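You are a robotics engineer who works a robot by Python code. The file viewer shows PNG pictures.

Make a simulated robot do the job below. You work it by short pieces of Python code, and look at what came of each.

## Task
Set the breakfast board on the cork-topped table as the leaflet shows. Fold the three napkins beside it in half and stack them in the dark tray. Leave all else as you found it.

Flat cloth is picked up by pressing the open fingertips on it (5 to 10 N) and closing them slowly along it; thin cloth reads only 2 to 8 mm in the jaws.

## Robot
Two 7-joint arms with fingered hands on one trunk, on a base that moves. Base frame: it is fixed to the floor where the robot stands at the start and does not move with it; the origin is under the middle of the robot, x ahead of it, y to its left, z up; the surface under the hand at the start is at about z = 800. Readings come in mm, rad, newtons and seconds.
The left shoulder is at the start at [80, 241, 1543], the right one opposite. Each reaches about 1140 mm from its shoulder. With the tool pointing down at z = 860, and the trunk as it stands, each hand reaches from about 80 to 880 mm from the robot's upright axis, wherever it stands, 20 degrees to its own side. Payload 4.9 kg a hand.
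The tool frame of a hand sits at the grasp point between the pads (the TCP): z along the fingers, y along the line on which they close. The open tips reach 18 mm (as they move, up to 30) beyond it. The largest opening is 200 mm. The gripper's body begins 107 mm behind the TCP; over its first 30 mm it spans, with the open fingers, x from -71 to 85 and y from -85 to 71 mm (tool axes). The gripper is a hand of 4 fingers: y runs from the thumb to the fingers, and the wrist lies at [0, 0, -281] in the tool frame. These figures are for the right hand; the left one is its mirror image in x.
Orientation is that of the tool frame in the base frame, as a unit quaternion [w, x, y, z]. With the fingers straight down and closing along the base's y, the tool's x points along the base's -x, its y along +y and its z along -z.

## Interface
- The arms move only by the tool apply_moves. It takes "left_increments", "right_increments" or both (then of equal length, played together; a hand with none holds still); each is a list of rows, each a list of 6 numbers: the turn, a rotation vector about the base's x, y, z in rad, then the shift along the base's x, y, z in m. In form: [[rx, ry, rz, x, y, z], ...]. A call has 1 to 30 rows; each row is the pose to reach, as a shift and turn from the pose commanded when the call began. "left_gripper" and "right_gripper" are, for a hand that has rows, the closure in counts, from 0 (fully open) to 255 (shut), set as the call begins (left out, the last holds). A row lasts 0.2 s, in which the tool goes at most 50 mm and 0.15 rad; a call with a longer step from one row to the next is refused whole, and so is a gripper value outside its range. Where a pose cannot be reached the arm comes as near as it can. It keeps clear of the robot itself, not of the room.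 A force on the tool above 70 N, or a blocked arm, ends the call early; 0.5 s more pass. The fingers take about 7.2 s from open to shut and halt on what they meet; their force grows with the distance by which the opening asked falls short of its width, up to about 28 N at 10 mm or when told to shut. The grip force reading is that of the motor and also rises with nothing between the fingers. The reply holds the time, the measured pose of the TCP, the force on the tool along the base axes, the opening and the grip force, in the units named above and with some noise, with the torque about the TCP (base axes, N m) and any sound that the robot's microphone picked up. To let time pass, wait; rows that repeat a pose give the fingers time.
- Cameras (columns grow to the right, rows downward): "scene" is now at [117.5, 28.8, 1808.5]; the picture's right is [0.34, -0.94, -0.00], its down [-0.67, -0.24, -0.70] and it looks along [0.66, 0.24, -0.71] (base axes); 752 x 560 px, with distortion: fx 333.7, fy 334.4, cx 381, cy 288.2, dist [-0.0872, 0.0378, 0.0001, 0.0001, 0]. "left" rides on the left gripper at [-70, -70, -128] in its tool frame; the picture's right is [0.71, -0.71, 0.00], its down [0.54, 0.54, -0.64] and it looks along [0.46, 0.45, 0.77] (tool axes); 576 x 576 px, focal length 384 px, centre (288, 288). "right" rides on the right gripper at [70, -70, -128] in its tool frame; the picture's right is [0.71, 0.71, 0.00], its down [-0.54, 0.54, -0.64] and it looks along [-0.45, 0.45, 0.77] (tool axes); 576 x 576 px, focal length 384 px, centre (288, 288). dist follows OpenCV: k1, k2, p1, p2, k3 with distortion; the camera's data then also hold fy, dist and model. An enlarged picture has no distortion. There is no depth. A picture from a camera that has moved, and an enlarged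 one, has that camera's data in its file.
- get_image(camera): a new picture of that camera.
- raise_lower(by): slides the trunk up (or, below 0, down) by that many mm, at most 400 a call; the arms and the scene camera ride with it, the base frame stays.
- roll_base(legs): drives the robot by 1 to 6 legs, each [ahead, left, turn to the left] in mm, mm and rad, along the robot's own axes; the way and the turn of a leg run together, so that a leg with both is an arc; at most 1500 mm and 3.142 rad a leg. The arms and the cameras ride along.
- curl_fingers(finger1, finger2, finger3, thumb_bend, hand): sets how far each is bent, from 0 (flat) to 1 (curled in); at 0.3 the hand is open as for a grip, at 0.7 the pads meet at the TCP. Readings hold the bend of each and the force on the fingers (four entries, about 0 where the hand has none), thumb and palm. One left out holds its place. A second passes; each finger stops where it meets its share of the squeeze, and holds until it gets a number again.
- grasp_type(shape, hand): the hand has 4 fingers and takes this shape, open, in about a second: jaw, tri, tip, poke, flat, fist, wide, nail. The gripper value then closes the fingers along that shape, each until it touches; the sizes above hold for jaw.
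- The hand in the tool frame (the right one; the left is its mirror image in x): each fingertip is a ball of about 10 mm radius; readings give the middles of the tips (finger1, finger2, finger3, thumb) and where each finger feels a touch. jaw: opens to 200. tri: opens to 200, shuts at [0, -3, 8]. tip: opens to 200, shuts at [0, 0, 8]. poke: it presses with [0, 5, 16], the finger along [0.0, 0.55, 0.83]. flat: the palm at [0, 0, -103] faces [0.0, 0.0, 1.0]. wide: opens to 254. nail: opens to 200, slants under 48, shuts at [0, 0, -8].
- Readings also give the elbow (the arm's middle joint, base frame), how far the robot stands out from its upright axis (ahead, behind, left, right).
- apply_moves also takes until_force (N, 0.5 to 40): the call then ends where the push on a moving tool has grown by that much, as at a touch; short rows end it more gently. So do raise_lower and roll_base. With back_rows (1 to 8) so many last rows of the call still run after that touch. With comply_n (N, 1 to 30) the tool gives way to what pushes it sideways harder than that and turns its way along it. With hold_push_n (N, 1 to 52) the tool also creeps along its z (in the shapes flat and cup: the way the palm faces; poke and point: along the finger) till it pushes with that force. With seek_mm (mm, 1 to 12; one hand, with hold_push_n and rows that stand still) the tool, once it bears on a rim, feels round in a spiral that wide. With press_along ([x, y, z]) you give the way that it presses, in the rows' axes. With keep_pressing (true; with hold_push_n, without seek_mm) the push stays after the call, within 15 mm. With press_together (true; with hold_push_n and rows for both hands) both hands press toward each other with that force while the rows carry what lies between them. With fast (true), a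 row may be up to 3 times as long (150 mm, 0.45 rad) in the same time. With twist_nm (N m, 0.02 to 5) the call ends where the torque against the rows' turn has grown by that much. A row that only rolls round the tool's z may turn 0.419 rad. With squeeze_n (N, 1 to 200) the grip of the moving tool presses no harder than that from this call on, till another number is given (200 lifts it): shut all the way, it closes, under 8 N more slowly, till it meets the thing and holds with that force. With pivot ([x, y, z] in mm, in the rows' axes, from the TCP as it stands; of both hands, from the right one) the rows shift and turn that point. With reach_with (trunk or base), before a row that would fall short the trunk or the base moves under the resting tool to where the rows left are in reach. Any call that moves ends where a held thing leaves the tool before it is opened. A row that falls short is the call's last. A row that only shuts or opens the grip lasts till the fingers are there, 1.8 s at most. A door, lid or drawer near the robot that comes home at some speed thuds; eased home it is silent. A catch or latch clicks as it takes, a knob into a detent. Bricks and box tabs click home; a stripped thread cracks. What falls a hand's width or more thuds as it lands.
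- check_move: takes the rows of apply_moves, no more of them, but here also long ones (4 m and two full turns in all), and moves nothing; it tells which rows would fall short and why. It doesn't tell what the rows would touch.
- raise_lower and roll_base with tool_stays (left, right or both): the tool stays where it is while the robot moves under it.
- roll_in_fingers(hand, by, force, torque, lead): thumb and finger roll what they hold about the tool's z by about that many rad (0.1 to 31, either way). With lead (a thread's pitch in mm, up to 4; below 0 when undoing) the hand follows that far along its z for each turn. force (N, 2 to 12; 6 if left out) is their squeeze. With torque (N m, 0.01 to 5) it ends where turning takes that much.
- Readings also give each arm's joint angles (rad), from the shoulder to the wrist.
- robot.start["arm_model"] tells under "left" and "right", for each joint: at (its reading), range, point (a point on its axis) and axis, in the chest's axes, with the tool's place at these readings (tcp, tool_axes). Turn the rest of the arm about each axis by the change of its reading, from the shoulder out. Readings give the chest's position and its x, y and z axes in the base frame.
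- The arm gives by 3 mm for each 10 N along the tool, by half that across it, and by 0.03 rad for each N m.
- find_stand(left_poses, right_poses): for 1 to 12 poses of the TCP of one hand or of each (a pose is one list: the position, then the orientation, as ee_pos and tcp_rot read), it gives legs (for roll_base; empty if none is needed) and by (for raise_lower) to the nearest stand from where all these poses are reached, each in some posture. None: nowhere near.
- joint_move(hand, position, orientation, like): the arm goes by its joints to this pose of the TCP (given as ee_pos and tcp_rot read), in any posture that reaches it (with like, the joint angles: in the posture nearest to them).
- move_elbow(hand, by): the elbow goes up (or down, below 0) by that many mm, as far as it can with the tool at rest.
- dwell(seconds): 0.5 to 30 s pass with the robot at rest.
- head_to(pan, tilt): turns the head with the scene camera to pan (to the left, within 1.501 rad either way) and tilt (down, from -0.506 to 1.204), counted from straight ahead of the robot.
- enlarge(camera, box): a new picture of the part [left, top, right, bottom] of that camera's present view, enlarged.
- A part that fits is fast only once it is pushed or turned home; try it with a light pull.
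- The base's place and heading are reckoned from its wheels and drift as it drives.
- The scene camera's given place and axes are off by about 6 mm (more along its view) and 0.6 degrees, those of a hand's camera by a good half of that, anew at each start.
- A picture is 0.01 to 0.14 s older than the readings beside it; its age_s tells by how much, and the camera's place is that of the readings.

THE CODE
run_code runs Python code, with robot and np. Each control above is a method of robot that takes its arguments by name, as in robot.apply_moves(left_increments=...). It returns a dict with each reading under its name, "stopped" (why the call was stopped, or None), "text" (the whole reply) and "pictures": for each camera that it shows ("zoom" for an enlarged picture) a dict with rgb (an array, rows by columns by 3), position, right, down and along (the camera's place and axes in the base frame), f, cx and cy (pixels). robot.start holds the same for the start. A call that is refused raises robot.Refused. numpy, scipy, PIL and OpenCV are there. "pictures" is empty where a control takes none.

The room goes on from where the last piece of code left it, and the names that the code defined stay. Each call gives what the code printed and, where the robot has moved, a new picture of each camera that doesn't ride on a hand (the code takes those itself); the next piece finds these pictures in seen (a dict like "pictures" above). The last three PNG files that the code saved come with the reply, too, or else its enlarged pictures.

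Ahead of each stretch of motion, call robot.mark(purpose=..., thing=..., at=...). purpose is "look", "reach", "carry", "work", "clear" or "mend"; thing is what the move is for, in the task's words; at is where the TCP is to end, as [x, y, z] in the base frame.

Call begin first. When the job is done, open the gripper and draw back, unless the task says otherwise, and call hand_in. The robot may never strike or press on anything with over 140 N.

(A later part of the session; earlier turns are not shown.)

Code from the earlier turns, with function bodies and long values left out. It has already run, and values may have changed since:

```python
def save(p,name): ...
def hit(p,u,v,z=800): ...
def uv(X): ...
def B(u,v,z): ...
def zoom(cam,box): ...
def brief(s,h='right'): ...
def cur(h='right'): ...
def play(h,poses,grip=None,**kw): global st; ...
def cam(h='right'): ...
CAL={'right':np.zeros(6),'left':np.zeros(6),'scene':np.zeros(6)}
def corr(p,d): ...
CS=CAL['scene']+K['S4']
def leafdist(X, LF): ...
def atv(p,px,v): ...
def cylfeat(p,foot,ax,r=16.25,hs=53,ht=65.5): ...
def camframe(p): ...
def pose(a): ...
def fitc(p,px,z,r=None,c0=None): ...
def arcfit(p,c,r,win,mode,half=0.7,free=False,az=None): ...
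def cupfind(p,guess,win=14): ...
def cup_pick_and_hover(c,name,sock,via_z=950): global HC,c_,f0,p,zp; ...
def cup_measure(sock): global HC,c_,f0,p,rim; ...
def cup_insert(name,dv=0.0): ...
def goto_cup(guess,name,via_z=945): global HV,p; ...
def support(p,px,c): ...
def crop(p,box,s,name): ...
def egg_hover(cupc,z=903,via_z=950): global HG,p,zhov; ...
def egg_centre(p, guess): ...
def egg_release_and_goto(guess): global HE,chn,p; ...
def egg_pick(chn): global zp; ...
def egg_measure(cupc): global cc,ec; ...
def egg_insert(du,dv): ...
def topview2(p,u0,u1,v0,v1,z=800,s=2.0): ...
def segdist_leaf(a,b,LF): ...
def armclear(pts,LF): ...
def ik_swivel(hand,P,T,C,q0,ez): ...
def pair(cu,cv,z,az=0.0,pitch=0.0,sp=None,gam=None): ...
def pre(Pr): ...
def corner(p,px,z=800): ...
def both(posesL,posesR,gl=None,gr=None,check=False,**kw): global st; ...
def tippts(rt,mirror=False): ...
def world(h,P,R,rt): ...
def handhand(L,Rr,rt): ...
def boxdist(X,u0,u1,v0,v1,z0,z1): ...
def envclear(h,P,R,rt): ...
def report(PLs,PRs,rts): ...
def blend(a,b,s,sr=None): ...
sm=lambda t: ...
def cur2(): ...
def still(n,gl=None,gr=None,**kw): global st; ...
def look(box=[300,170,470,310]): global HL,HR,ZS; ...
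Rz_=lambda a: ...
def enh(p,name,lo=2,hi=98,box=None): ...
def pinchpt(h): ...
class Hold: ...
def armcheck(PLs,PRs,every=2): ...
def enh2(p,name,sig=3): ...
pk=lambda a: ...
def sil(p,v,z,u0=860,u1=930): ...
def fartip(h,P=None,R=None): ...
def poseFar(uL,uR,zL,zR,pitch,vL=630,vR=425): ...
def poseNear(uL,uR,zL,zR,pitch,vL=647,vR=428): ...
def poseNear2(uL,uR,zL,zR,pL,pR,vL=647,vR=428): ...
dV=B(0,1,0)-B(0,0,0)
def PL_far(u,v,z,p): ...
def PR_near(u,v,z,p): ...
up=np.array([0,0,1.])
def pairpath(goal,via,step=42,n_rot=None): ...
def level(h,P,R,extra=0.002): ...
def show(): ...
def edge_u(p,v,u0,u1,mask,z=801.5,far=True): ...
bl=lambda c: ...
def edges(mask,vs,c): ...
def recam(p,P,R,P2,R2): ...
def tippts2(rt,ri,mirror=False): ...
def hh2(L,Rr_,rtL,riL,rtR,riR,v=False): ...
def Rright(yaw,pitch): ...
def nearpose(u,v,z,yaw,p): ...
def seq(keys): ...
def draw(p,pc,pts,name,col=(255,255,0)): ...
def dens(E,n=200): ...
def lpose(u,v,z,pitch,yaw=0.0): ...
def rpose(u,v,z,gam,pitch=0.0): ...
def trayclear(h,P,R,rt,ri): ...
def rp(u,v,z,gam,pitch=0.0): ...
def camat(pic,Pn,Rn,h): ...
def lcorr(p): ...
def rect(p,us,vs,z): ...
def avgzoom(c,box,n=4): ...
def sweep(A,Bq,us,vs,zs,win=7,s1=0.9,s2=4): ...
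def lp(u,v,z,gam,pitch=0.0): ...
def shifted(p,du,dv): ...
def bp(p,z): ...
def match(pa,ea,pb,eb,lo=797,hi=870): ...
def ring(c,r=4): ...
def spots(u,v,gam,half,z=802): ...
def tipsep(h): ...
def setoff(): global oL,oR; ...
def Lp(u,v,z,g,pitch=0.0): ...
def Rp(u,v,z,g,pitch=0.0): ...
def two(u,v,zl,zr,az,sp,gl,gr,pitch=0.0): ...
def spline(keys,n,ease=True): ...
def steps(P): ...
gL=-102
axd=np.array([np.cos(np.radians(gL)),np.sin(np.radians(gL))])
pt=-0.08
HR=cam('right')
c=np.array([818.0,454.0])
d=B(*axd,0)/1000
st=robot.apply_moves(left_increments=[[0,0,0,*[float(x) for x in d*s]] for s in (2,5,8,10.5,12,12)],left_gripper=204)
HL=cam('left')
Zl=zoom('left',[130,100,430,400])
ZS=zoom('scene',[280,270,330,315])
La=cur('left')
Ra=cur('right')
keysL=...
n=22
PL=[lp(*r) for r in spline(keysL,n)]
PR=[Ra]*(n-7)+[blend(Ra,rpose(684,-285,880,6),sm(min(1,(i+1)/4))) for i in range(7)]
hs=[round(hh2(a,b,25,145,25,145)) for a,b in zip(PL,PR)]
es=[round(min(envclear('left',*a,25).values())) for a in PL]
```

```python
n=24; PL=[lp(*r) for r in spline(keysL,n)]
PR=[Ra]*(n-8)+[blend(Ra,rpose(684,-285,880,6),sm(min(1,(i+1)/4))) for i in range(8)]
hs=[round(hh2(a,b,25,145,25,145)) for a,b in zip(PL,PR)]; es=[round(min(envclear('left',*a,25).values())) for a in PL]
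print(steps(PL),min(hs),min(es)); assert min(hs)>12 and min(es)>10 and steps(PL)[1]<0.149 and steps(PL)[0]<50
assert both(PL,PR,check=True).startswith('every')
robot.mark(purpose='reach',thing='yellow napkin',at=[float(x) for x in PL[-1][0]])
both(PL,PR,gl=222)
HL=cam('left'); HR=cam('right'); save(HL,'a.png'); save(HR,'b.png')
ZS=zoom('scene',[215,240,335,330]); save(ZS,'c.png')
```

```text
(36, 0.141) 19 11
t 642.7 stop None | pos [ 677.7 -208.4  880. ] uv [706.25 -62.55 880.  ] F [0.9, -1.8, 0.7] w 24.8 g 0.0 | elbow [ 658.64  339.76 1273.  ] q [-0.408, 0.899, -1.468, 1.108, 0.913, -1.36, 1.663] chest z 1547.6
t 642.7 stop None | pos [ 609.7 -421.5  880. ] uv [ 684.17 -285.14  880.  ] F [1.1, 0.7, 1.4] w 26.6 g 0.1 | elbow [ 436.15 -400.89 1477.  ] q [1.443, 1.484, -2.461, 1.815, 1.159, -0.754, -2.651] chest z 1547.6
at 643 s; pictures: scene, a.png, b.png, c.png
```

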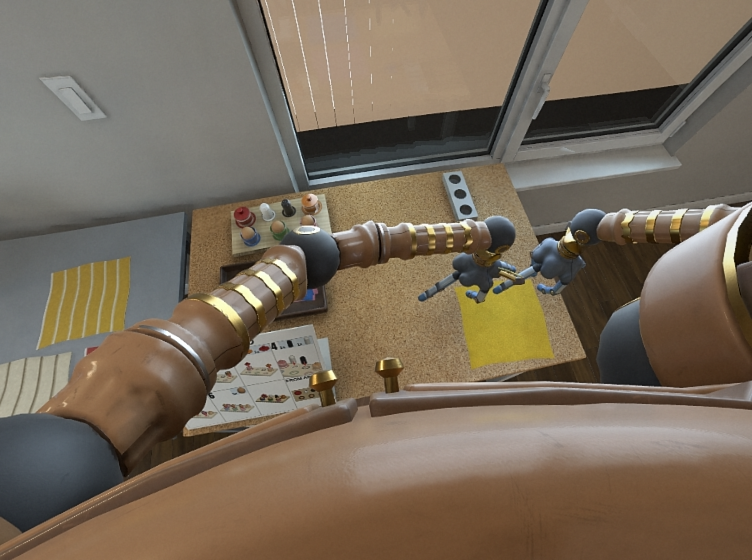

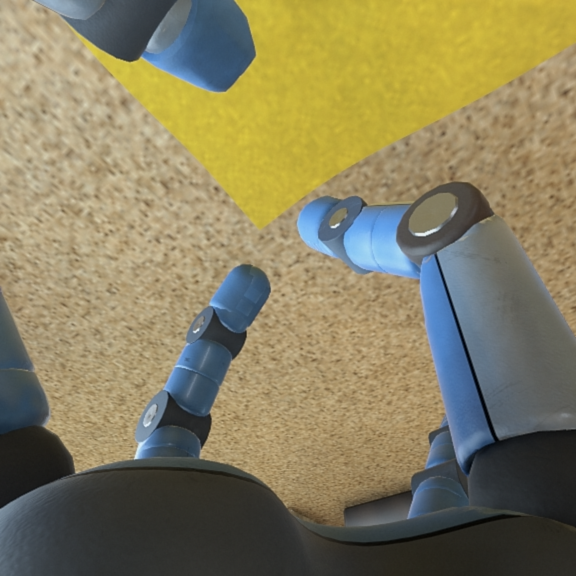

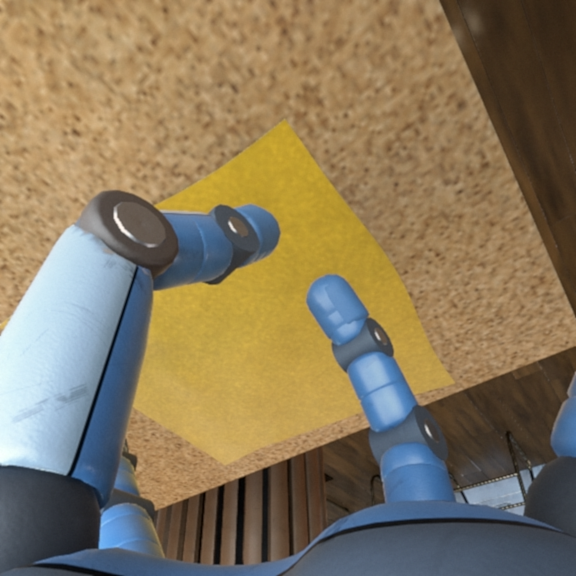

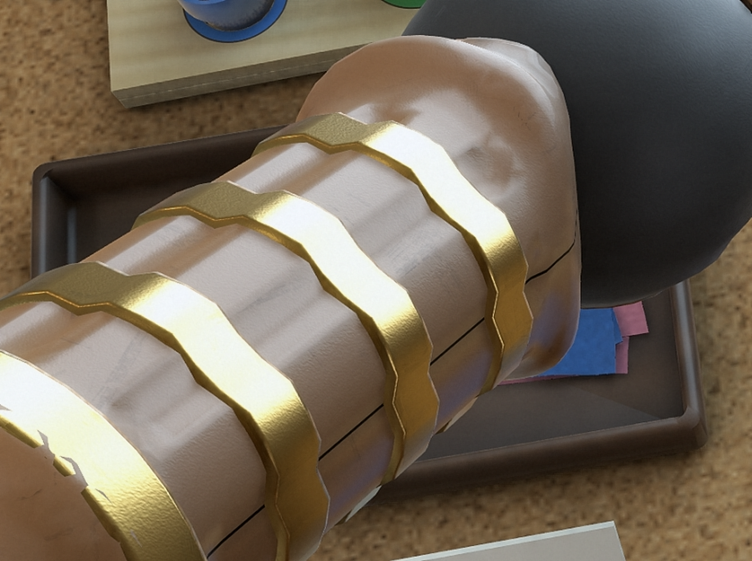

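```python
HRc=corr(HR,CAL['right']); HLc=shifted(HL,4,4)
print('L far',[uv(hit(HLc,*b,802)).round(1)[:2].tolist() for b in [(261,228),(210,171),(150,110),(100,57)]])
print('L side',[uv(hit(HLc,*b,802)).round(1)[:2].tolist() for b in [(300,199),(350,166),(400,139),(480,96)]])
print('R far',[uv(hit(HRc,*b,802)).round(1)[:2].tolist() for b in [(285,121),(250,146),(210,173),(165,200)]])
print('R side',[uv(hit(HRc,*b,802)).round(1)[:2].tolist() for b in [(310,153),(340,193),(370,235),(400,283)]])
cL=(703.5,-64.5); cR=(683.5,-285)
Zl=zoom('left',[150,20,430,300]); draw(Zl,shifted(Zl,4,4),spots(*cL,5,22.6),'a.png')
Zr=zoom('right',[170,90,430,350]); draw(Zr,corr(Zr,CAL['right']),spots(*cR,5,23.3),'b.png')
```

```text
L far [[739.1, -47.7], [737.3, -93.3], [737.8, -134.7], [737.5, -164.1]]
L side [[708.2, -48.4], [674.3, -47.2], [645.6, -43.3], [604.7, -37.7]]
R far [[716.7, -306.3], [718.6, -284.5], [721.5, -257.9], [726.6, -226.5]]
R side [[696.1, -306.3], [667.6, -305.7], [633.4, -304.3], [588.7, -300.2]]
at 643 s; pictures: a.png, b.png
```

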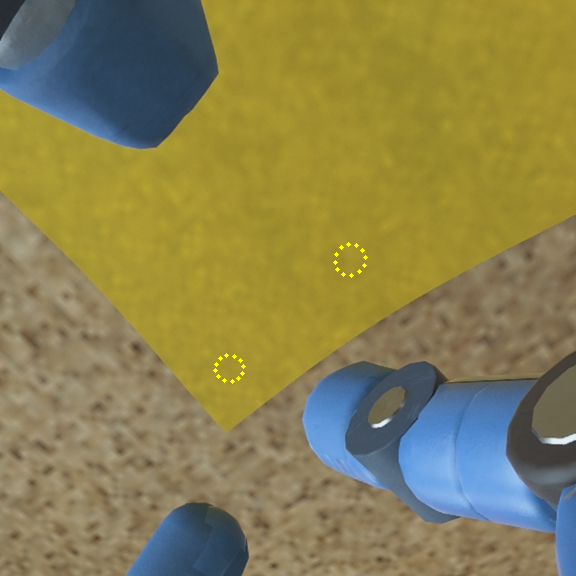

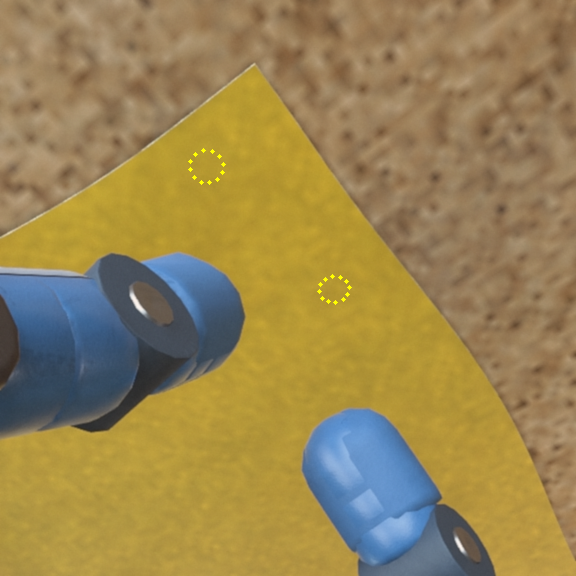

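```python
cL=(705,-65); cR=(684.5,-289); gl_=5.5; gr_=5
zs_=(868,848,831,821,817.2)
PL=[lp(*cL,z,gl_) for z in zs_]; PR=[rpose(*cR,z,gr_) for z in zs_]
hs=[round(hh2(a,b,23,145,23,145)) for a,b in zip(PL,PR)]; print(hs); assert min(hs)>8
robot.mark(purpose='reach',thing='yellow napkin',at=[float(x) for x in PL[-1][0]])
both(PL,PR)
print(st['left_finger forces'],st['right_finger forces'])
```

```text
[13, 13, 13, 13, 13]
t 644.1 stop None | pos [ 675.3 -210.2  819.9] uv [704.28 -64.81 819.9 ] F [-0.5, -0.7, 7.6] w 25.2 g 0.1 | elbow [ 632.49  313.74 1263.  ] q [-0.508, 0.867, -1.456, 0.902, 0.929, -1.23, 1.576] chest z 1549.2
t 644.1 stop None | pos [ 608.8 -424.7  819.3] uv [ 683.96 -288.46  819.3 ] F [0.9, 0.6, 4.4] w 27.0 g 0.0 | elbow [ 442.66 -388.25 1427.  ] q [1.421, 1.368, -2.494, 1.669, 1.126, -0.707, -2.663] chest z 1549.2
[0.0, 0.1, 0.0, 0.0, 0.0, 0.0] [0.0, 0.0, 0.0, 0.1, 1.0, 0.0]
at 644 s; pictures: scene
```

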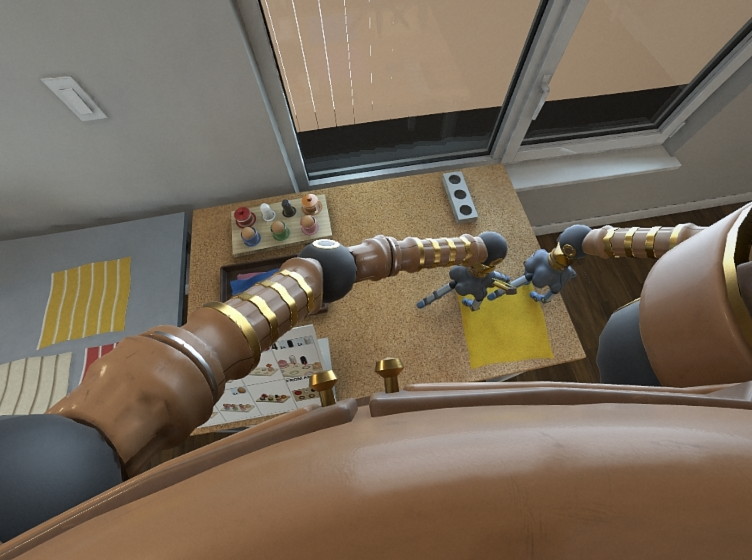

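```python
fs=(0.15,0.3,0.5,0.7,0.85,1,1,1)
st=robot.apply_moves(left_increments=[[0,0,0,*[float(x) for x in (-dV*1.0*f-up*1.1*f)/1000]] for f in fs],right_increments=[[0,0,0,*[float(x) for x in (dV*1.0*f-up*(0.3+1.1*f))/1000]] for f in fs],left_gripper=255,right_gripper=255,squeeze_n=12); brief(st,'left'); brief(st,'right')
print(tipsep('left'),tipsep('right'),st['left_fingertips'],st['right_fingertips'])
HL=cam('left'); Zl=zoom('left',[170,130,410,370]); save(Zl,'a.png')
HR=cam('right'); Zr=zoom('right',[170,130,410,370]); save(Zr,'b.png')
```

```text
t 647.7 stop None | pos [ 675.8 -211.5  821.2] uv [705.04 -65.98 821.2 ] F [0.1, 1.5, 14.3] w 0.0 g 11.5 | elbow [ 631.72  312.56 1264.  ] q [-0.51, 0.869, -1.454, 0.901, 0.927, -1.232, 1.578] chest z 1548.8
t 647.7 stop None | pos [ 609.2 -424.5  817. ] uv [ 684.31 -288.18  817.  ] F [0.1, 1.2, 3.4] w 5.9 g 11.7 | elbow [ 443.62 -387.95 1425.  ] q [1.419, 1.365, -2.496, 1.663, 1.126, -0.705, -2.663] chest z 1548.8
19.0 14.2 [[-114.3, -0.1, 6.0], [0.5, 8.2, 9.9], [115.0, -0.4, 6.5], [-0.5, -10.8, 9.4]] [[115.2, 0.0, 6.0], [-0.3, 15.0, 5.4], [-117.3, 0.4, 5.7], [0.3, 0.8, 5.3]]
at 648 s; pictures: scene, a.png, b.png
```

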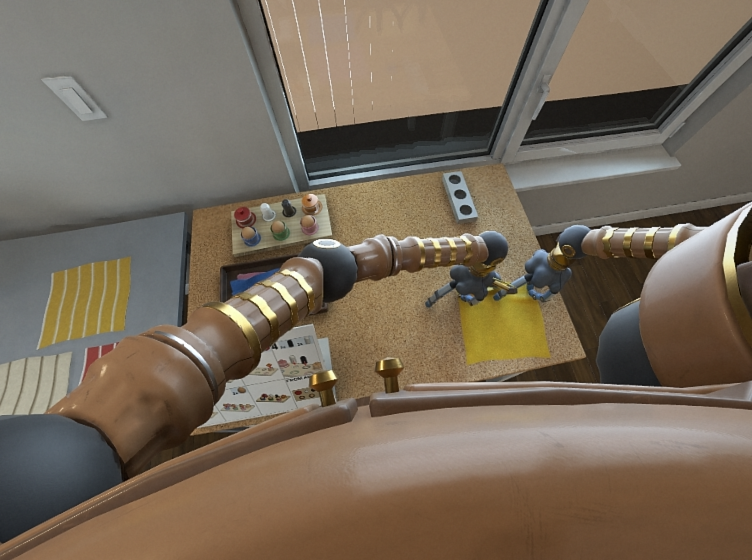

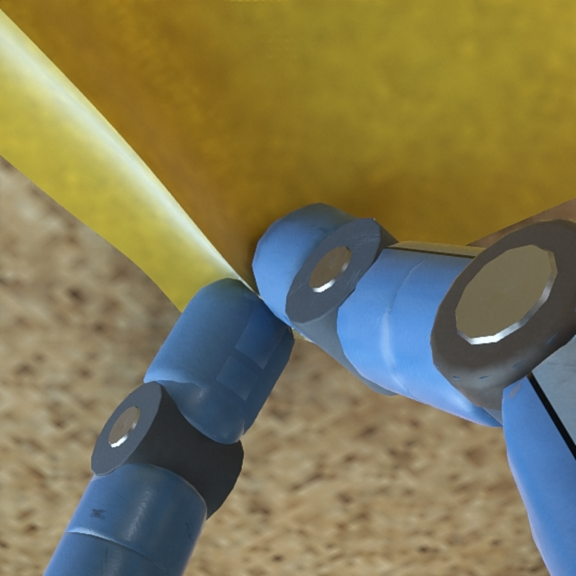

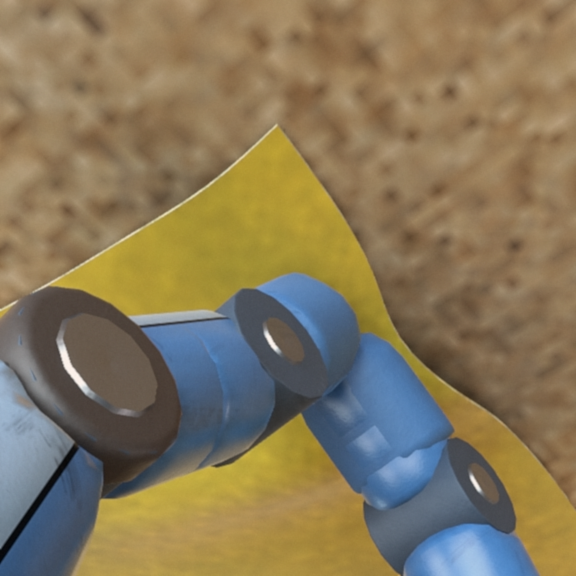

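```python
La=cur('left'); Ra=cur('right')
ds=(4,10,18,24,26)
PL=[(La[0]+up*(d*0.6+3)-dV*d*0.05,La[1]) for d in ds]; PR=[(Ra[0]+up*d*1.2,Ra[1]) for d in ds]
hs=[round(hh2(a,b,10,116,23,145)) for a,b in zip(PL,PR)]; print(hs); assert min(hs)>8
robot.mark(purpose='mend',thing='yellow napkin',at=[float(x) for x in PR[-1][0]])
both(PL,PR,gr=221)
print(tipsep('left'))
HR=cam('right'); Zr=zoom('right',[110,60,450,400]); save(Zr,'b.png')
HL=cam('left'); Zl=zoom('left',[50,0,400,350]); save(Zl,'a.png')
ZS=zoom('scene',[450,262,570,375]); save(ZS,'c.png')
```

```text
[13, 13, 13, 13, 13]
t 649.0 stop None | pos [ 675.2 -212.9  834.6] uv [704.75 -67.47 834.6 ] F [-0.6, -0.7, -0.1] w 0.0 g 12.0 | elbow [ 637.53  318.9  1266.  ] q [-0.489, 0.874, -1.45, 0.949, 0.92, -1.265, 1.593] chest z 1548.8
t 649.0 stop None | pos [ 609.5 -424.5  847.3] uv [ 684.6  -288.12  847.3 ] F [-0.8, 2.5, -0.2] w 26.3 g 0.0 | elbow [ 438.04 -395.37 1450.  ] q [1.435, 1.421, -2.478, 1.738, 1.134, -0.728, -2.644] chest z 1548.8
19.0
at 649 s; pictures: scene, b.png, a.png, c.png
```

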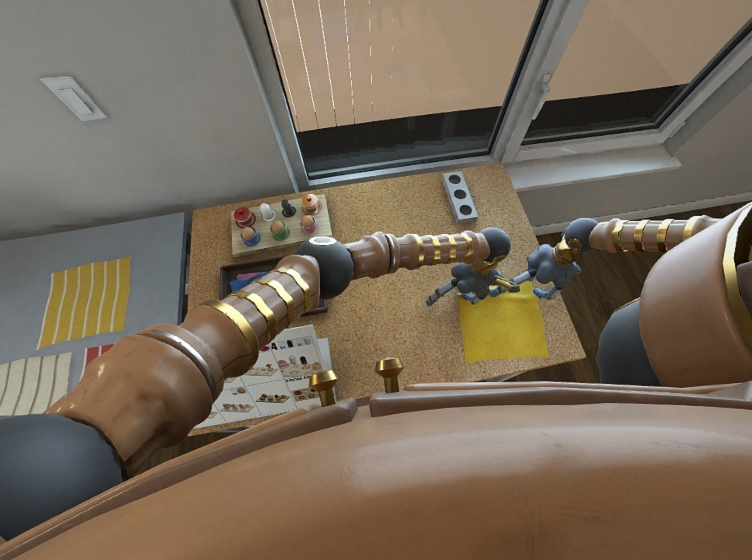

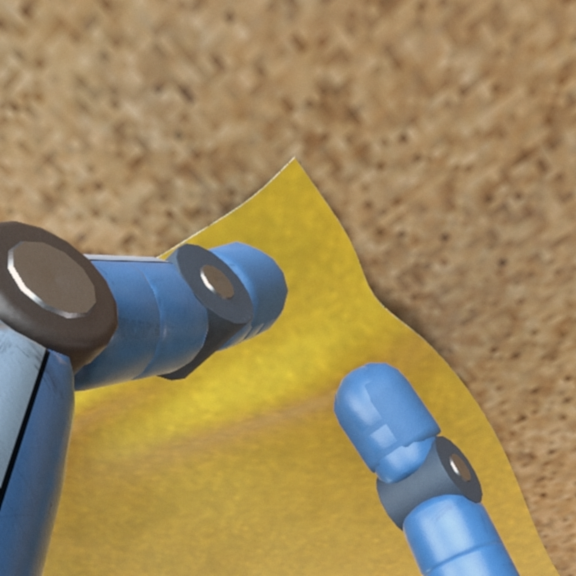

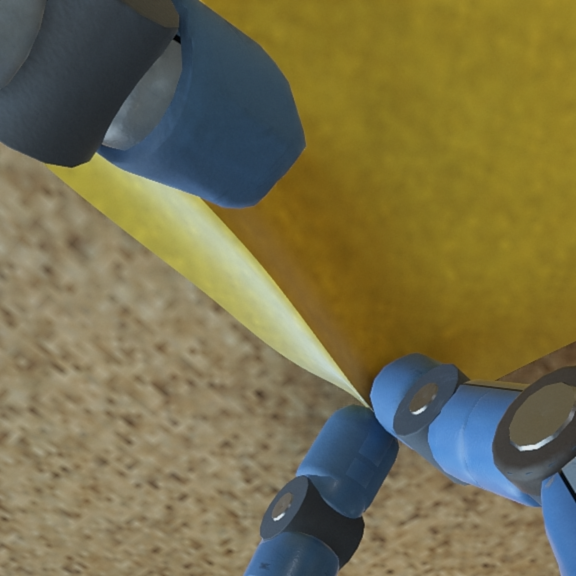

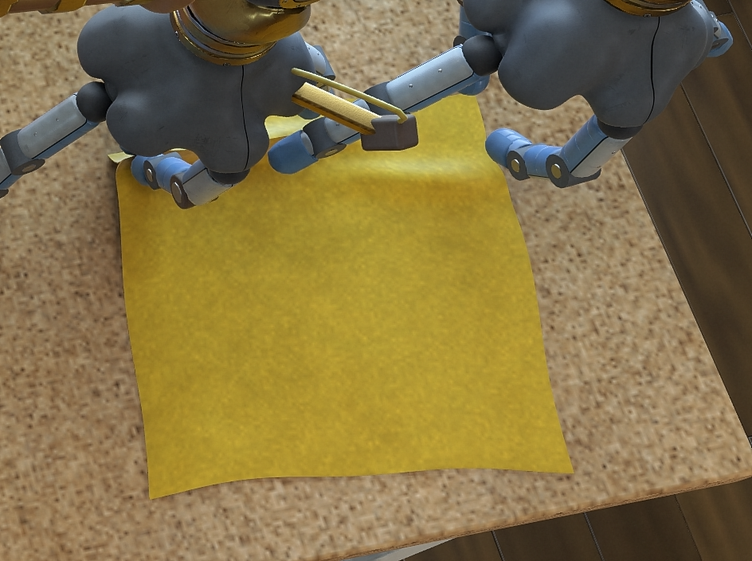

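```python
HR=cam('right'); HL=cam('left'); ZS=zoom('scene',[430,245,590,385]); Zr=zoom('right',[110,60,450,400])
save(HR,'a.png'); save(Zr,'b.png'); save(ZS,'c.png')
print(uv(cur('left')[0]),uv(cur('right')[0]),tipsep('left'),tipsep('right'))
print(ZS['rgb'].shape,Zr['rgb'].shape)
```

```text
[704.75 -67.47 834.6 ] [ 684.6  -288.12  847.3 ] 19.0 46.3
(561, 752, 3) (576, 576, 3)
at 649 s; pictures: a.png, b.png, c.png
```

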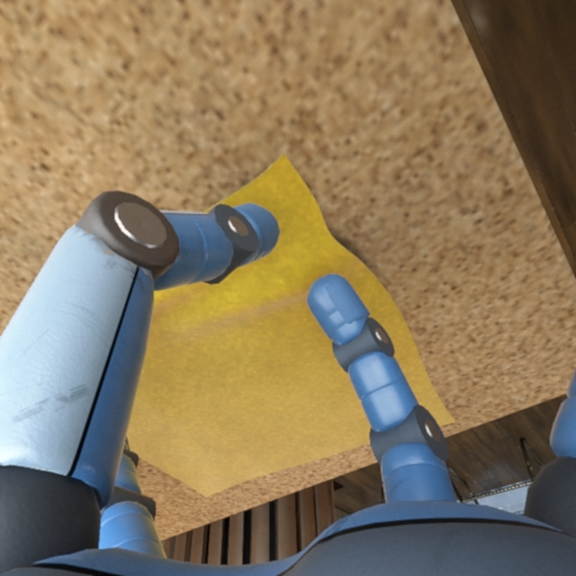

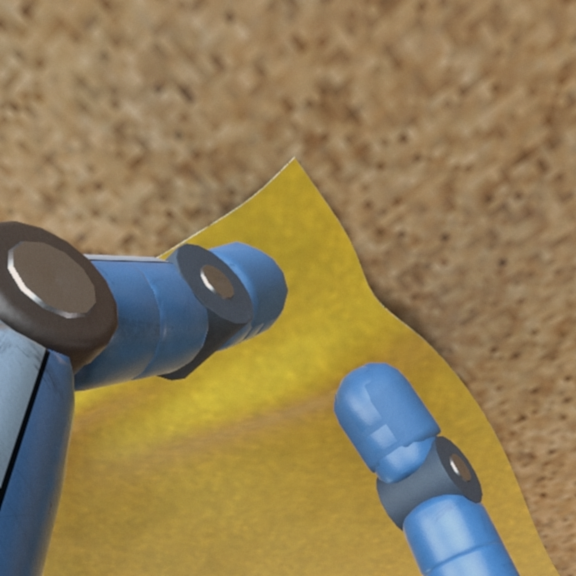

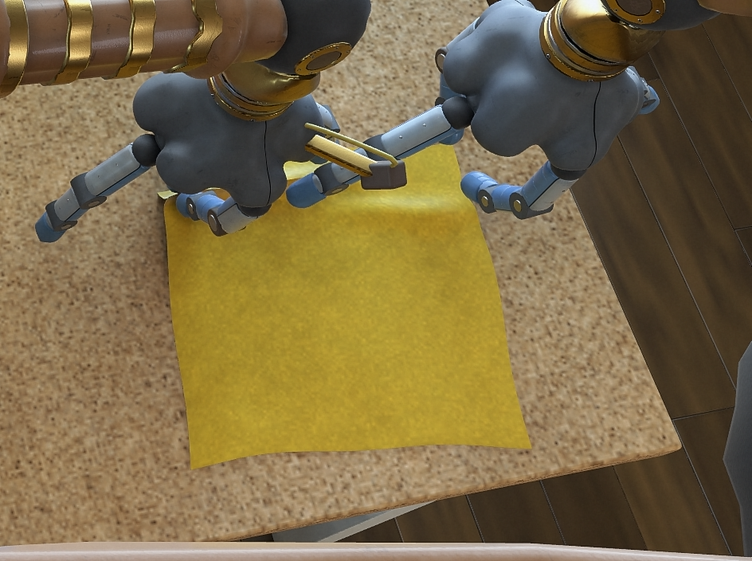

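```python
ZS2=zoom('scene',[505,265,565,325]); save(ZS2,'c.png')
pr=corr(Zr,CAL['right'])
eR=[(295,157),(330,205),(350,240),(362,270),(375,297),(395,315),(430,343),(460,378),(490,425),(520,490),(555,570)]
for a in eR: print(a,uv(hit(pr,*a,801.5)).round(),uv(hit(pr,*a,812)).round())
ps=corr(ZS,CS)
for a in [(531,449),(191,468),(455,145),(478,215),(495,265),(430,207),(380,203)]: print(a,uv(hit(ps,*a,801.5)).round(),uv(hit(ps,*a,812)).round())
```

```text
(295, 157) [ 714. -307.  802.] [ 717. -310.  812.]
(330, 205) [ 698. -306.  802.] [ 702. -309.  812.]
(350, 240) [ 686. -304.  802.] [ 691. -307.  812.]
(362, 270) [ 676. -301.  802.] [ 682. -304.  812.]
(375, 297) [ 667. -298.  802.] [ 672. -301.  812.]
(395, 315) [ 657. -299.  802.] [ 664. -302.  812.]
(430, 343) [ 642. -301.  802.] [ 649. -304.  812.]
(460, 378) [ 623. -301.  802.] [ 632. -304.  812.]
(490, 425) [ 599. -298.  802.] [ 609. -301.  812.]
(520, 490) [ 561. -289.  802.] [ 574. -293.  812.]
(555, 570) [ 506. -276.  802.] [ 521. -280.  812.]
(531, 449) [ 460. -267.  802.] [ 459. -261.  812.]
(191, 468) [497. -12. 802.] [496.  -9. 812.]
(455, 145) [ 710. -305.  802.] [ 706. -299.  812.]
(478, 215) [ 647. -300.  802.] [ 644. -294.  812.]
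(495, 265) [ 604. -297.  802.] [ 601. -291.  812.]
(430, 207) [ 661. -265.  802.] [ 658. -259.  812.]
(380, 203) [ 673. -226.  802.] [ 669. -221.  812.]
at 649 s; pictures: c.png
```

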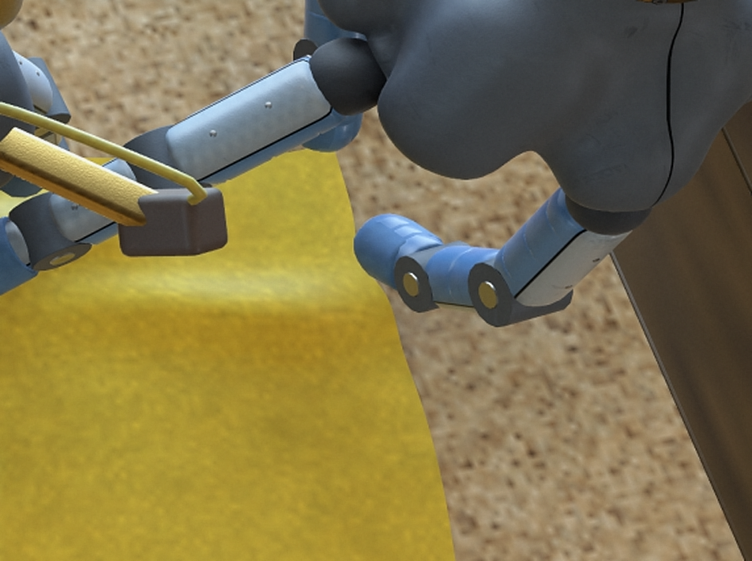

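```python
for a in [(330,392),(280,410),(200,432),(120,450),(330,350),(250,385)]: print(a,[uv(hit(pr,*a,z)).round().tolist() for z in (802,812,820)])
ps2=corr(ZS2,CS)
for a in [(370,300),(300,290),(200,280),(100,290),(350,330),(250,325),(385,290),(400,340),(340,155),(355,225)]: print(a,[uv(hit(ps2,*a,z)).round().tolist() for z in (802,812,820)])
```

```text
(330, 392) [[647.0, -265.0, 802.0], [654.0, -270.0, 812.0], [659.0, -274.0, 820.0]]
(280, 410) [[652.0, -247.0, 802.0], [658.0, -253.0, 812.0], [663.0, -258.0, 820.0]]
(200, 432) [[662.0, -218.0, 802.0], [668.0, -226.0, 812.0], [673.0, -232.0, 820.0]]
(120, 450) [[675.0, -190.0, 802.0], [680.0, -199.0, 812.0], [684.0, -207.0, 820.0]]
(330, 350) [[660.0, -276.0, 802.0], [666.0, -280.0, 812.0], [671.0, -284.0, 820.0]]
(250, 385) [[666.0, -246.0, 802.0], [672.0, -253.0, 812.0], [676.0, -257.0, 820.0]]
(370, 300) [[654.0, -294.0, 802.0], [651.0, -288.0, 812.0], [649.0, -284.0, 820.0]]
(300, 290) [[663.0, -272.0, 802.0], [660.0, -266.0, 812.0], [657.0, -262.0, 820.0]]
(200, 280) [[673.0, -239.0, 802.0], [670.0, -234.0, 812.0], [667.0, -230.0, 820.0]]
(100, 290) [[676.0, -204.0, 802.0], [673.0, -199.0, 812.0], [671.0, -195.0, 820.0]]
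(350, 330) [[645.0, -283.0, 802.0], [642.0, -277.0, 812.0], [640.0, -273.0, 820.0]]
(250, 325) [[654.0, -250.0, 802.0], [651.0, -245.0, 812.0], [649.0, -241.0, 820.0]]
(385, 290) [[657.0, -300.0, 802.0], [654.0, -295.0, 812.0], [652.0, -290.0, 820.0]]
(400, 340) [[638.0, -298.0, 802.0], [636.0, -293.0, 812.0], [633.0, -288.0, 820.0]]
(340, 155) [[709.0, -304.0, 802.0], [705.0, -299.0, 812.0], [702.0, -294.0, 820.0]]
(355, 225) [[682.0, -299.0, 802.0], [679.0, -294.0, 812.0], [676.0, -289.0, 820.0]]
at 649 s; pictures: none, as the robot has not moved
```

```python
robot.mark(purpose='mend',thing='yellow napkin',at=[float(x) for x in B(668,-283,818)])
keys=[(0,684.6,-288.1,847.3,5),(0.45,671,-284,840,2.5),(0.7,668,-283,830,2),(1,668,-283,817.2,2)]
P=[rpose(*k) for k in spline(keys,7)]
L=cur('left')
hhs=[hh2(L,p,10,116,25,145) for p in P]; print(np.round(hhs,1),steps([cur('right')]+P))
print([round(hh2(L,P[-1],10,116,rt,ri),1) for rt,ri in ((25,145),(15,130),(10,116))])
assert min(hhs)>4
play('right',P+[P[-1]],grip=219)
print(uv(cur('right')[0]),tipsep('right'),tipsep('left'))
Zr=zoom('right',[110,60,450,400]); save(Zr,'b.png')
```

```text
[14.4 17.1 20.2 22.3 22.9 23.  23.2] (8, 0.016)
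[np.float64(23.2), np.float64(23.6), np.float64(24.2)]
t 650.8 stop None | pos [ 594.9 -415.2  819.5] uv [ 668.38 -282.07  819.5 ] F [0.7, 1.6, 6.2] w 29.2 g 0.1 | elbow [ 429.95 -390.96 1426.  ] q [1.452, 1.367, -2.503, 1.705, 1.084, -0.717, -2.594] chest z 1549.0
[ 668.38 -282.07  819.5 ] 47.4 19.0
at 651 s; pictures: scene, b.png
```

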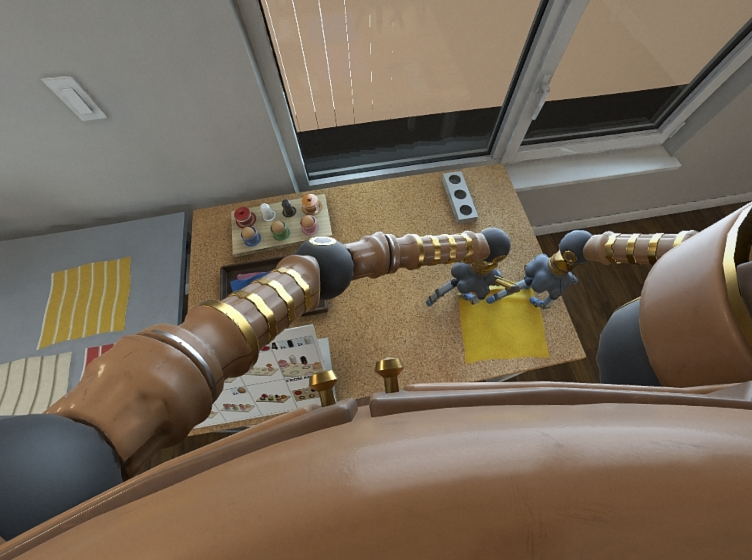

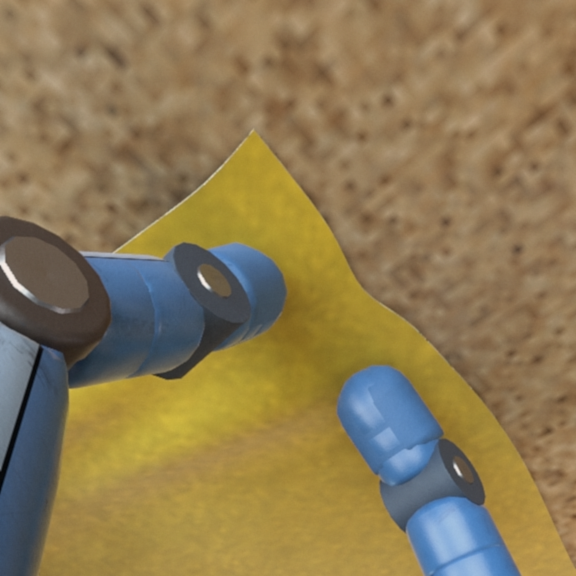

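```python
print([ (k,st[k]) for k in st if k.startswith('right') and ('touch' in k or 'force' in k)])
st=robot.apply_moves(right_increments=[[0,0,0,0,0,-0.0005],[0,0,0,0,0,-0.001]]+[[0,0,0,0,0,-0.001]]*5,right_gripper=255,squeeze_n=12)
brief(st,'right'); print(tipsep('right'),tipsep('left'),np.round(st['right_fingertips'],1))
Zr=zoom('right',[110,60,450,400]); save(Zr,'b.png'); ZS2=zoom('scene',[490,255,570,335]); save(ZS2,'c.png')
```

```text
[('right_wrist_force', [0.7, 1.6, 6.2]), ('right_grasp_force', 0.1), ('right_finger forces', [0.0, 0.0, 0.0, 0.0, 0.0, 0.1])]
t 653.5 stop None | pos [ 594.1 -415.6  816.4] uv [ 667.68 -282.62  816.4 ] F [1.2, 0.7, -1.2] w 15.2 g 11.7 | elbow [ 429.74 -389.98 1424.  ] q [1.45, 1.363, -2.505, 1.702, 1.084, -0.717, -2.594] chest z 1548.8
16.5 19.0 [[ 115.8    0.3    7.1]
 [   0.3    5.6    0.6]
 [-116.1    0.     5.6]
 [   0.   -10.4    4.5]]
at 653 s; pictures: scene, b.png, c.png
```

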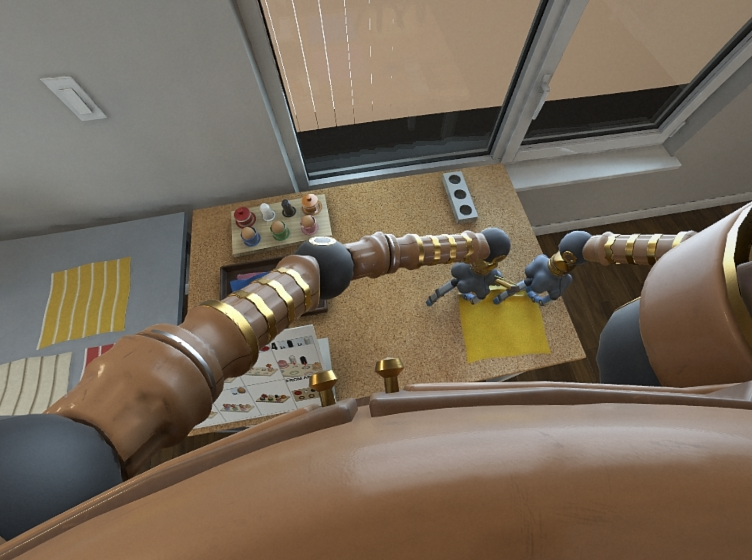

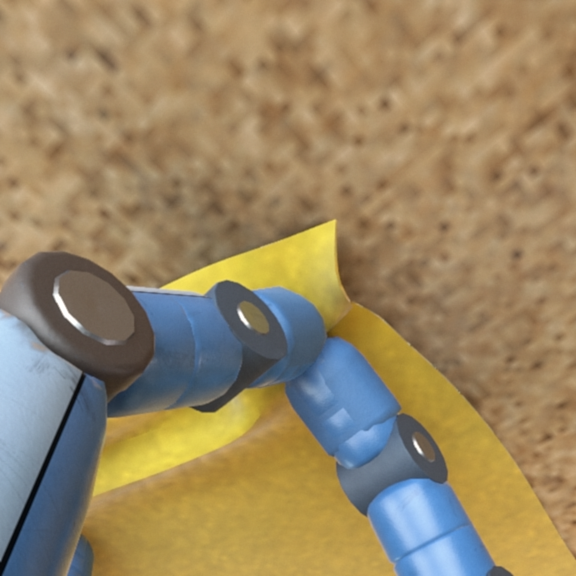

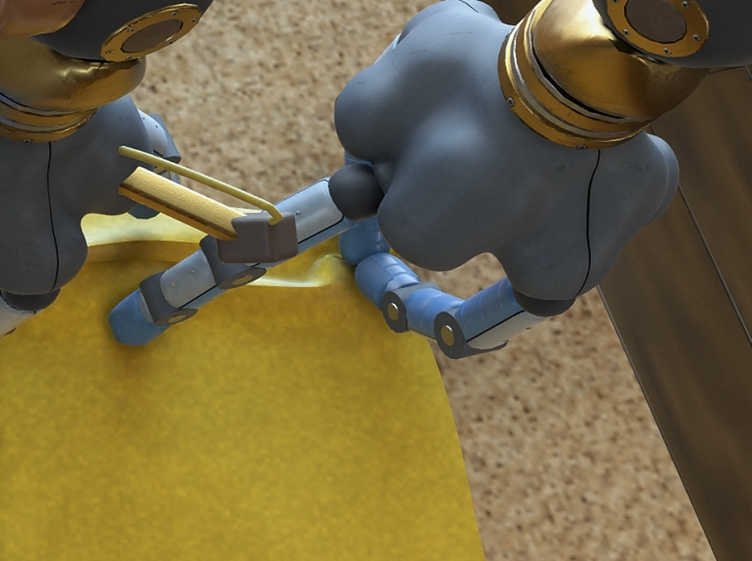

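```python
robot.mark(purpose='carry',thing='yellow napkin',at=[float(x) for x in B(668,-281,836)])
P=[rpose(667.7,-282.3,819,2),rpose(667.7,-282,824,2),rpose(667.8,-281.5,830,2),rpose(668,-281,835,2),rpose(668,-281,836,2)]
play('right',P)
print(tipsep('right'),tipsep('left'),np.round(st['right_fingertips'],1))
Zr=zoom('right',[110,60,450,400]); save(Zr,'b.png'); ZS2=zoom('scene',[450,255,570,375]); save(ZS2,'c.png')
```

```text
t 654.6 stop stopped in row 5 (right hand): the held thing left the tool; the commanded pose is now the measured one | pos [ 594.7 -413.9  834.6] uv [ 667.92 -280.84  834.6 ] F [1.5, 2.0, -3.4] w 6.7 g 0.1 | elbow [ 427.64 -394.52 1438.  ] q [1.459, 1.395, -2.494, 1.747, 1.086, -0.733, -2.578] chest z 1548.8
17.0 19.0 [[ 127.7    0.2   -0.2]
 [   0.     6.3    5.5]
 [-127.     0.3   -0.6]
 [  -0.3  -10.6    7.4]]
at 655 s; pictures: scene, b.png, c.png
```

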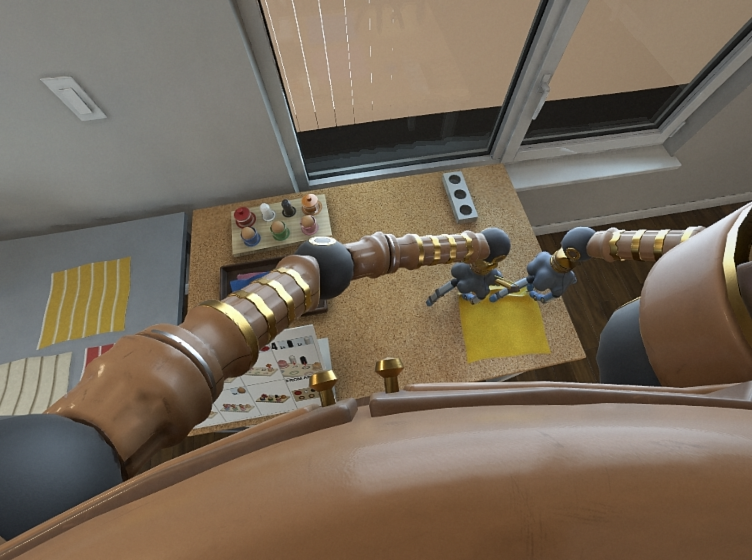

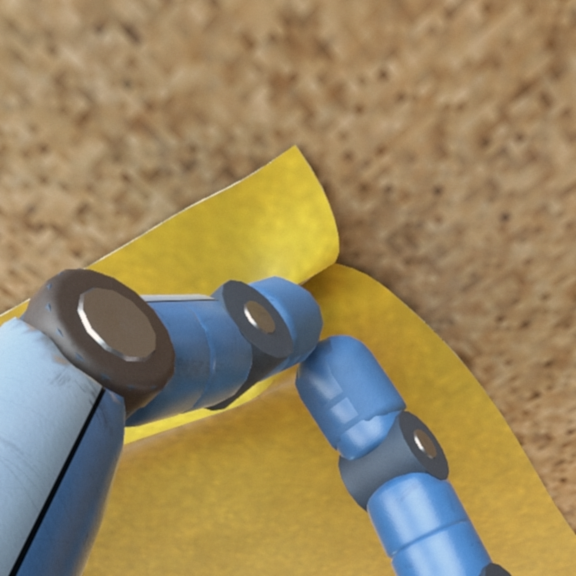

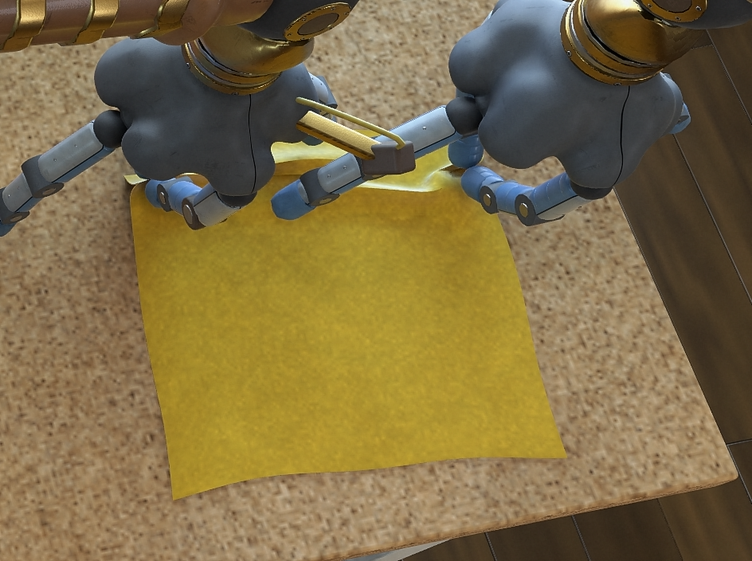

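```python
HR=cam('right'); HL=cam('left'); ZS2=zoom('scene',[495,275,555,320]); save(HR,'a.png'); save(HL,'b.png'); save(ZS2,'c.png')
```

```text
at 655 s; pictures: a.png, b.png, c.png
```

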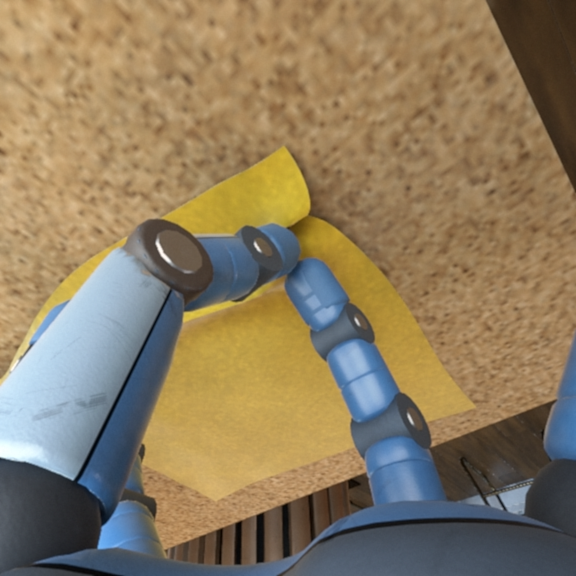

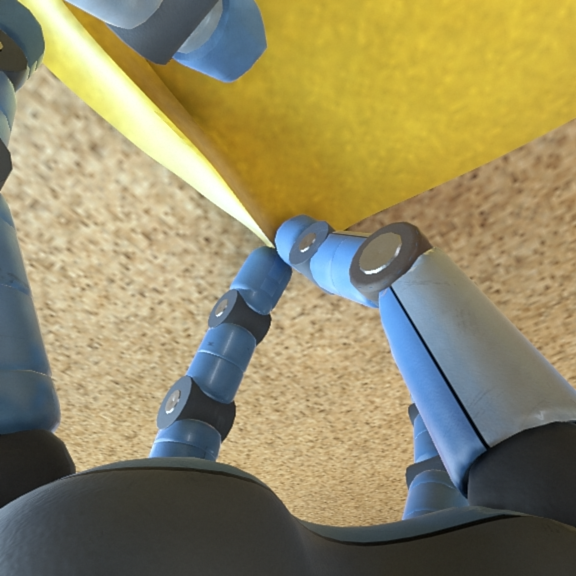

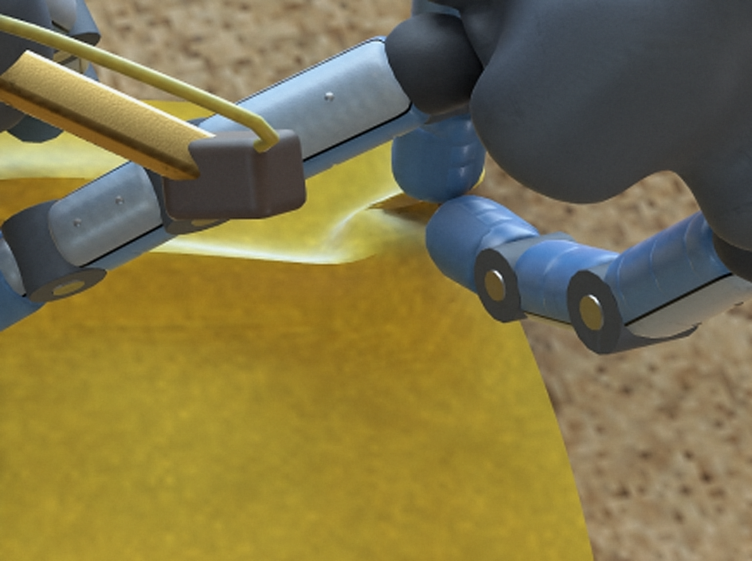

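```python
Zr=zoom('right',[170,130,370,330]); save(Zr,'b.png')
ps2=corr(ZS2,CS); pr=corr(HR,CAL['right'])
for a in [(160,248),(250,256),(335,261),(370,240),(345,222),(370,206),(430,215),(400,190)]: print(a,[uv(hit(ps2,*a,z)).round().tolist() for z in (802,812,822)])
for a in [(287,146),(305,180),(310,205),(306,216),(295,227),(330,222),(360,248),(185,322),(240,302),(285,283)]: print(a,[uv(hit(pr,*a,z)).round().tolist() for z in (802,812,822)])
```

```text
(160, 248) [[679.0, -211.0, 802.0], [676.0, -206.0, 812.0], [673.0, -201.0, 822.0]]
(250, 256) [[672.0, -233.0, 802.0], [669.0, -228.0, 812.0], [666.0, -223.0, 822.0]]
(335, 261) [[667.0, -254.0, 802.0], [663.0, -249.0, 812.0], [660.0, -244.0, 822.0]]
(370, 240) [[670.0, -266.0, 802.0], [667.0, -260.0, 812.0], [664.0, -255.0, 822.0]]
(345, 222) [[677.0, -261.0, 802.0], [673.0, -256.0, 812.0], [670.0, -250.0, 822.0]]
(370, 206) [[680.0, -269.0, 802.0], [676.0, -264.0, 812.0], [673.0, -258.0, 822.0]]
(430, 215) [[674.0, -284.0, 802.0], [671.0, -278.0, 812.0], [668.0, -273.0, 822.0]]
(400, 190) [[682.0, -279.0, 802.0], [679.0, -273.0, 812.0], [676.0, -268.0, 822.0]]
(287, 146) [[701.0, -308.0, 802.0], [703.0, -310.0, 812.0], [706.0, -312.0, 822.0]]
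(305, 180) [[685.0, -303.0, 802.0], [689.0, -306.0, 812.0], [692.0, -309.0, 822.0]]
(310, 205) [[675.0, -297.0, 802.0], [679.0, -300.0, 812.0], [683.0, -303.0, 822.0]]
(306, 216) [[672.0, -292.0, 802.0], [676.0, -296.0, 812.0], [681.0, -299.0, 822.0]]
(295, 227) [[671.0, -285.0, 802.0], [676.0, -289.0, 812.0], [680.0, -293.0, 822.0]]
(330, 222) [[662.0, -298.0, 802.0], [667.0, -301.0, 812.0], [672.0, -304.0, 822.0]]
(360, 248) [[641.0, -300.0, 802.0], [648.0, -303.0, 812.0], [654.0, -306.0, 822.0]]
(185, 322) [[668.0, -198.0, 802.0], [673.0, -208.0, 812.0], [678.0, -217.0, 822.0]]
(240, 302) [[657.0, -232.0, 802.0], [663.0, -239.0, 812.0], [668.0, -247.0, 822.0]]
(285, 283) [[650.0, -259.0, 802.0], [656.0, -264.0, 812.0], [662.0, -270.0, 822.0]]
at 655 s; pictures: b.png
```

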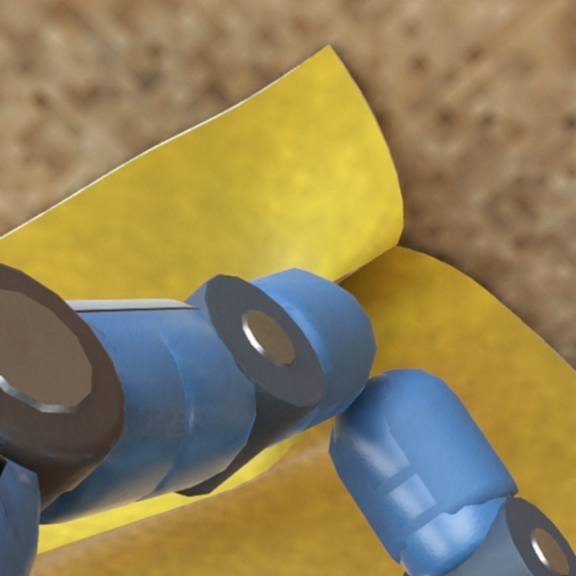

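```python
prz=corr(Zr,CAL['right'])
for a in [(330,45),(250,98),(190,128),(130,160),(60,203),(0,237),(402,210),(398,243),(345,280)]: print(a,[uv(hit(prz,*a,z)).round().tolist() for z in (802,808,814)])
draw(HR,pr,spots(674,-282,0,21),'a.png',(255,0,0))
```

```text
(330, 45) [[701.0, -307.0, 802.0], [703.0, -308.0, 808.0], [704.0, -310.0, 814.0]]
(250, 98) [[704.0, -294.0, 802.0], [705.0, -296.0, 808.0], [707.0, -298.0, 814.0]]
(190, 128) [[707.0, -284.0, 802.0], [708.0, -286.0, 808.0], [709.0, -289.0, 814.0]]
(130, 160) [[709.0, -274.0, 802.0], [711.0, -277.0, 808.0], [712.0, -279.0, 814.0]]
(60, 203) [[712.0, -261.0, 802.0], [713.0, -264.0, 808.0], [714.0, -267.0, 814.0]]
(0, 237) [[715.0, -249.0, 802.0], [716.0, -253.0, 808.0], [717.0, -257.0, 814.0]]
(402, 210) [[676.0, -298.0, 802.0], [678.0, -300.0, 808.0], [681.0, -301.0, 814.0]]
(398, 243) [[672.0, -294.0, 802.0], [675.0, -296.0, 808.0], [677.0, -298.0, 814.0]]
(345, 280) [[673.0, -283.0, 802.0], [675.0, -285.0, 808.0], [678.0, -288.0, 814.0]]
at 655 s; pictures: a.png
```

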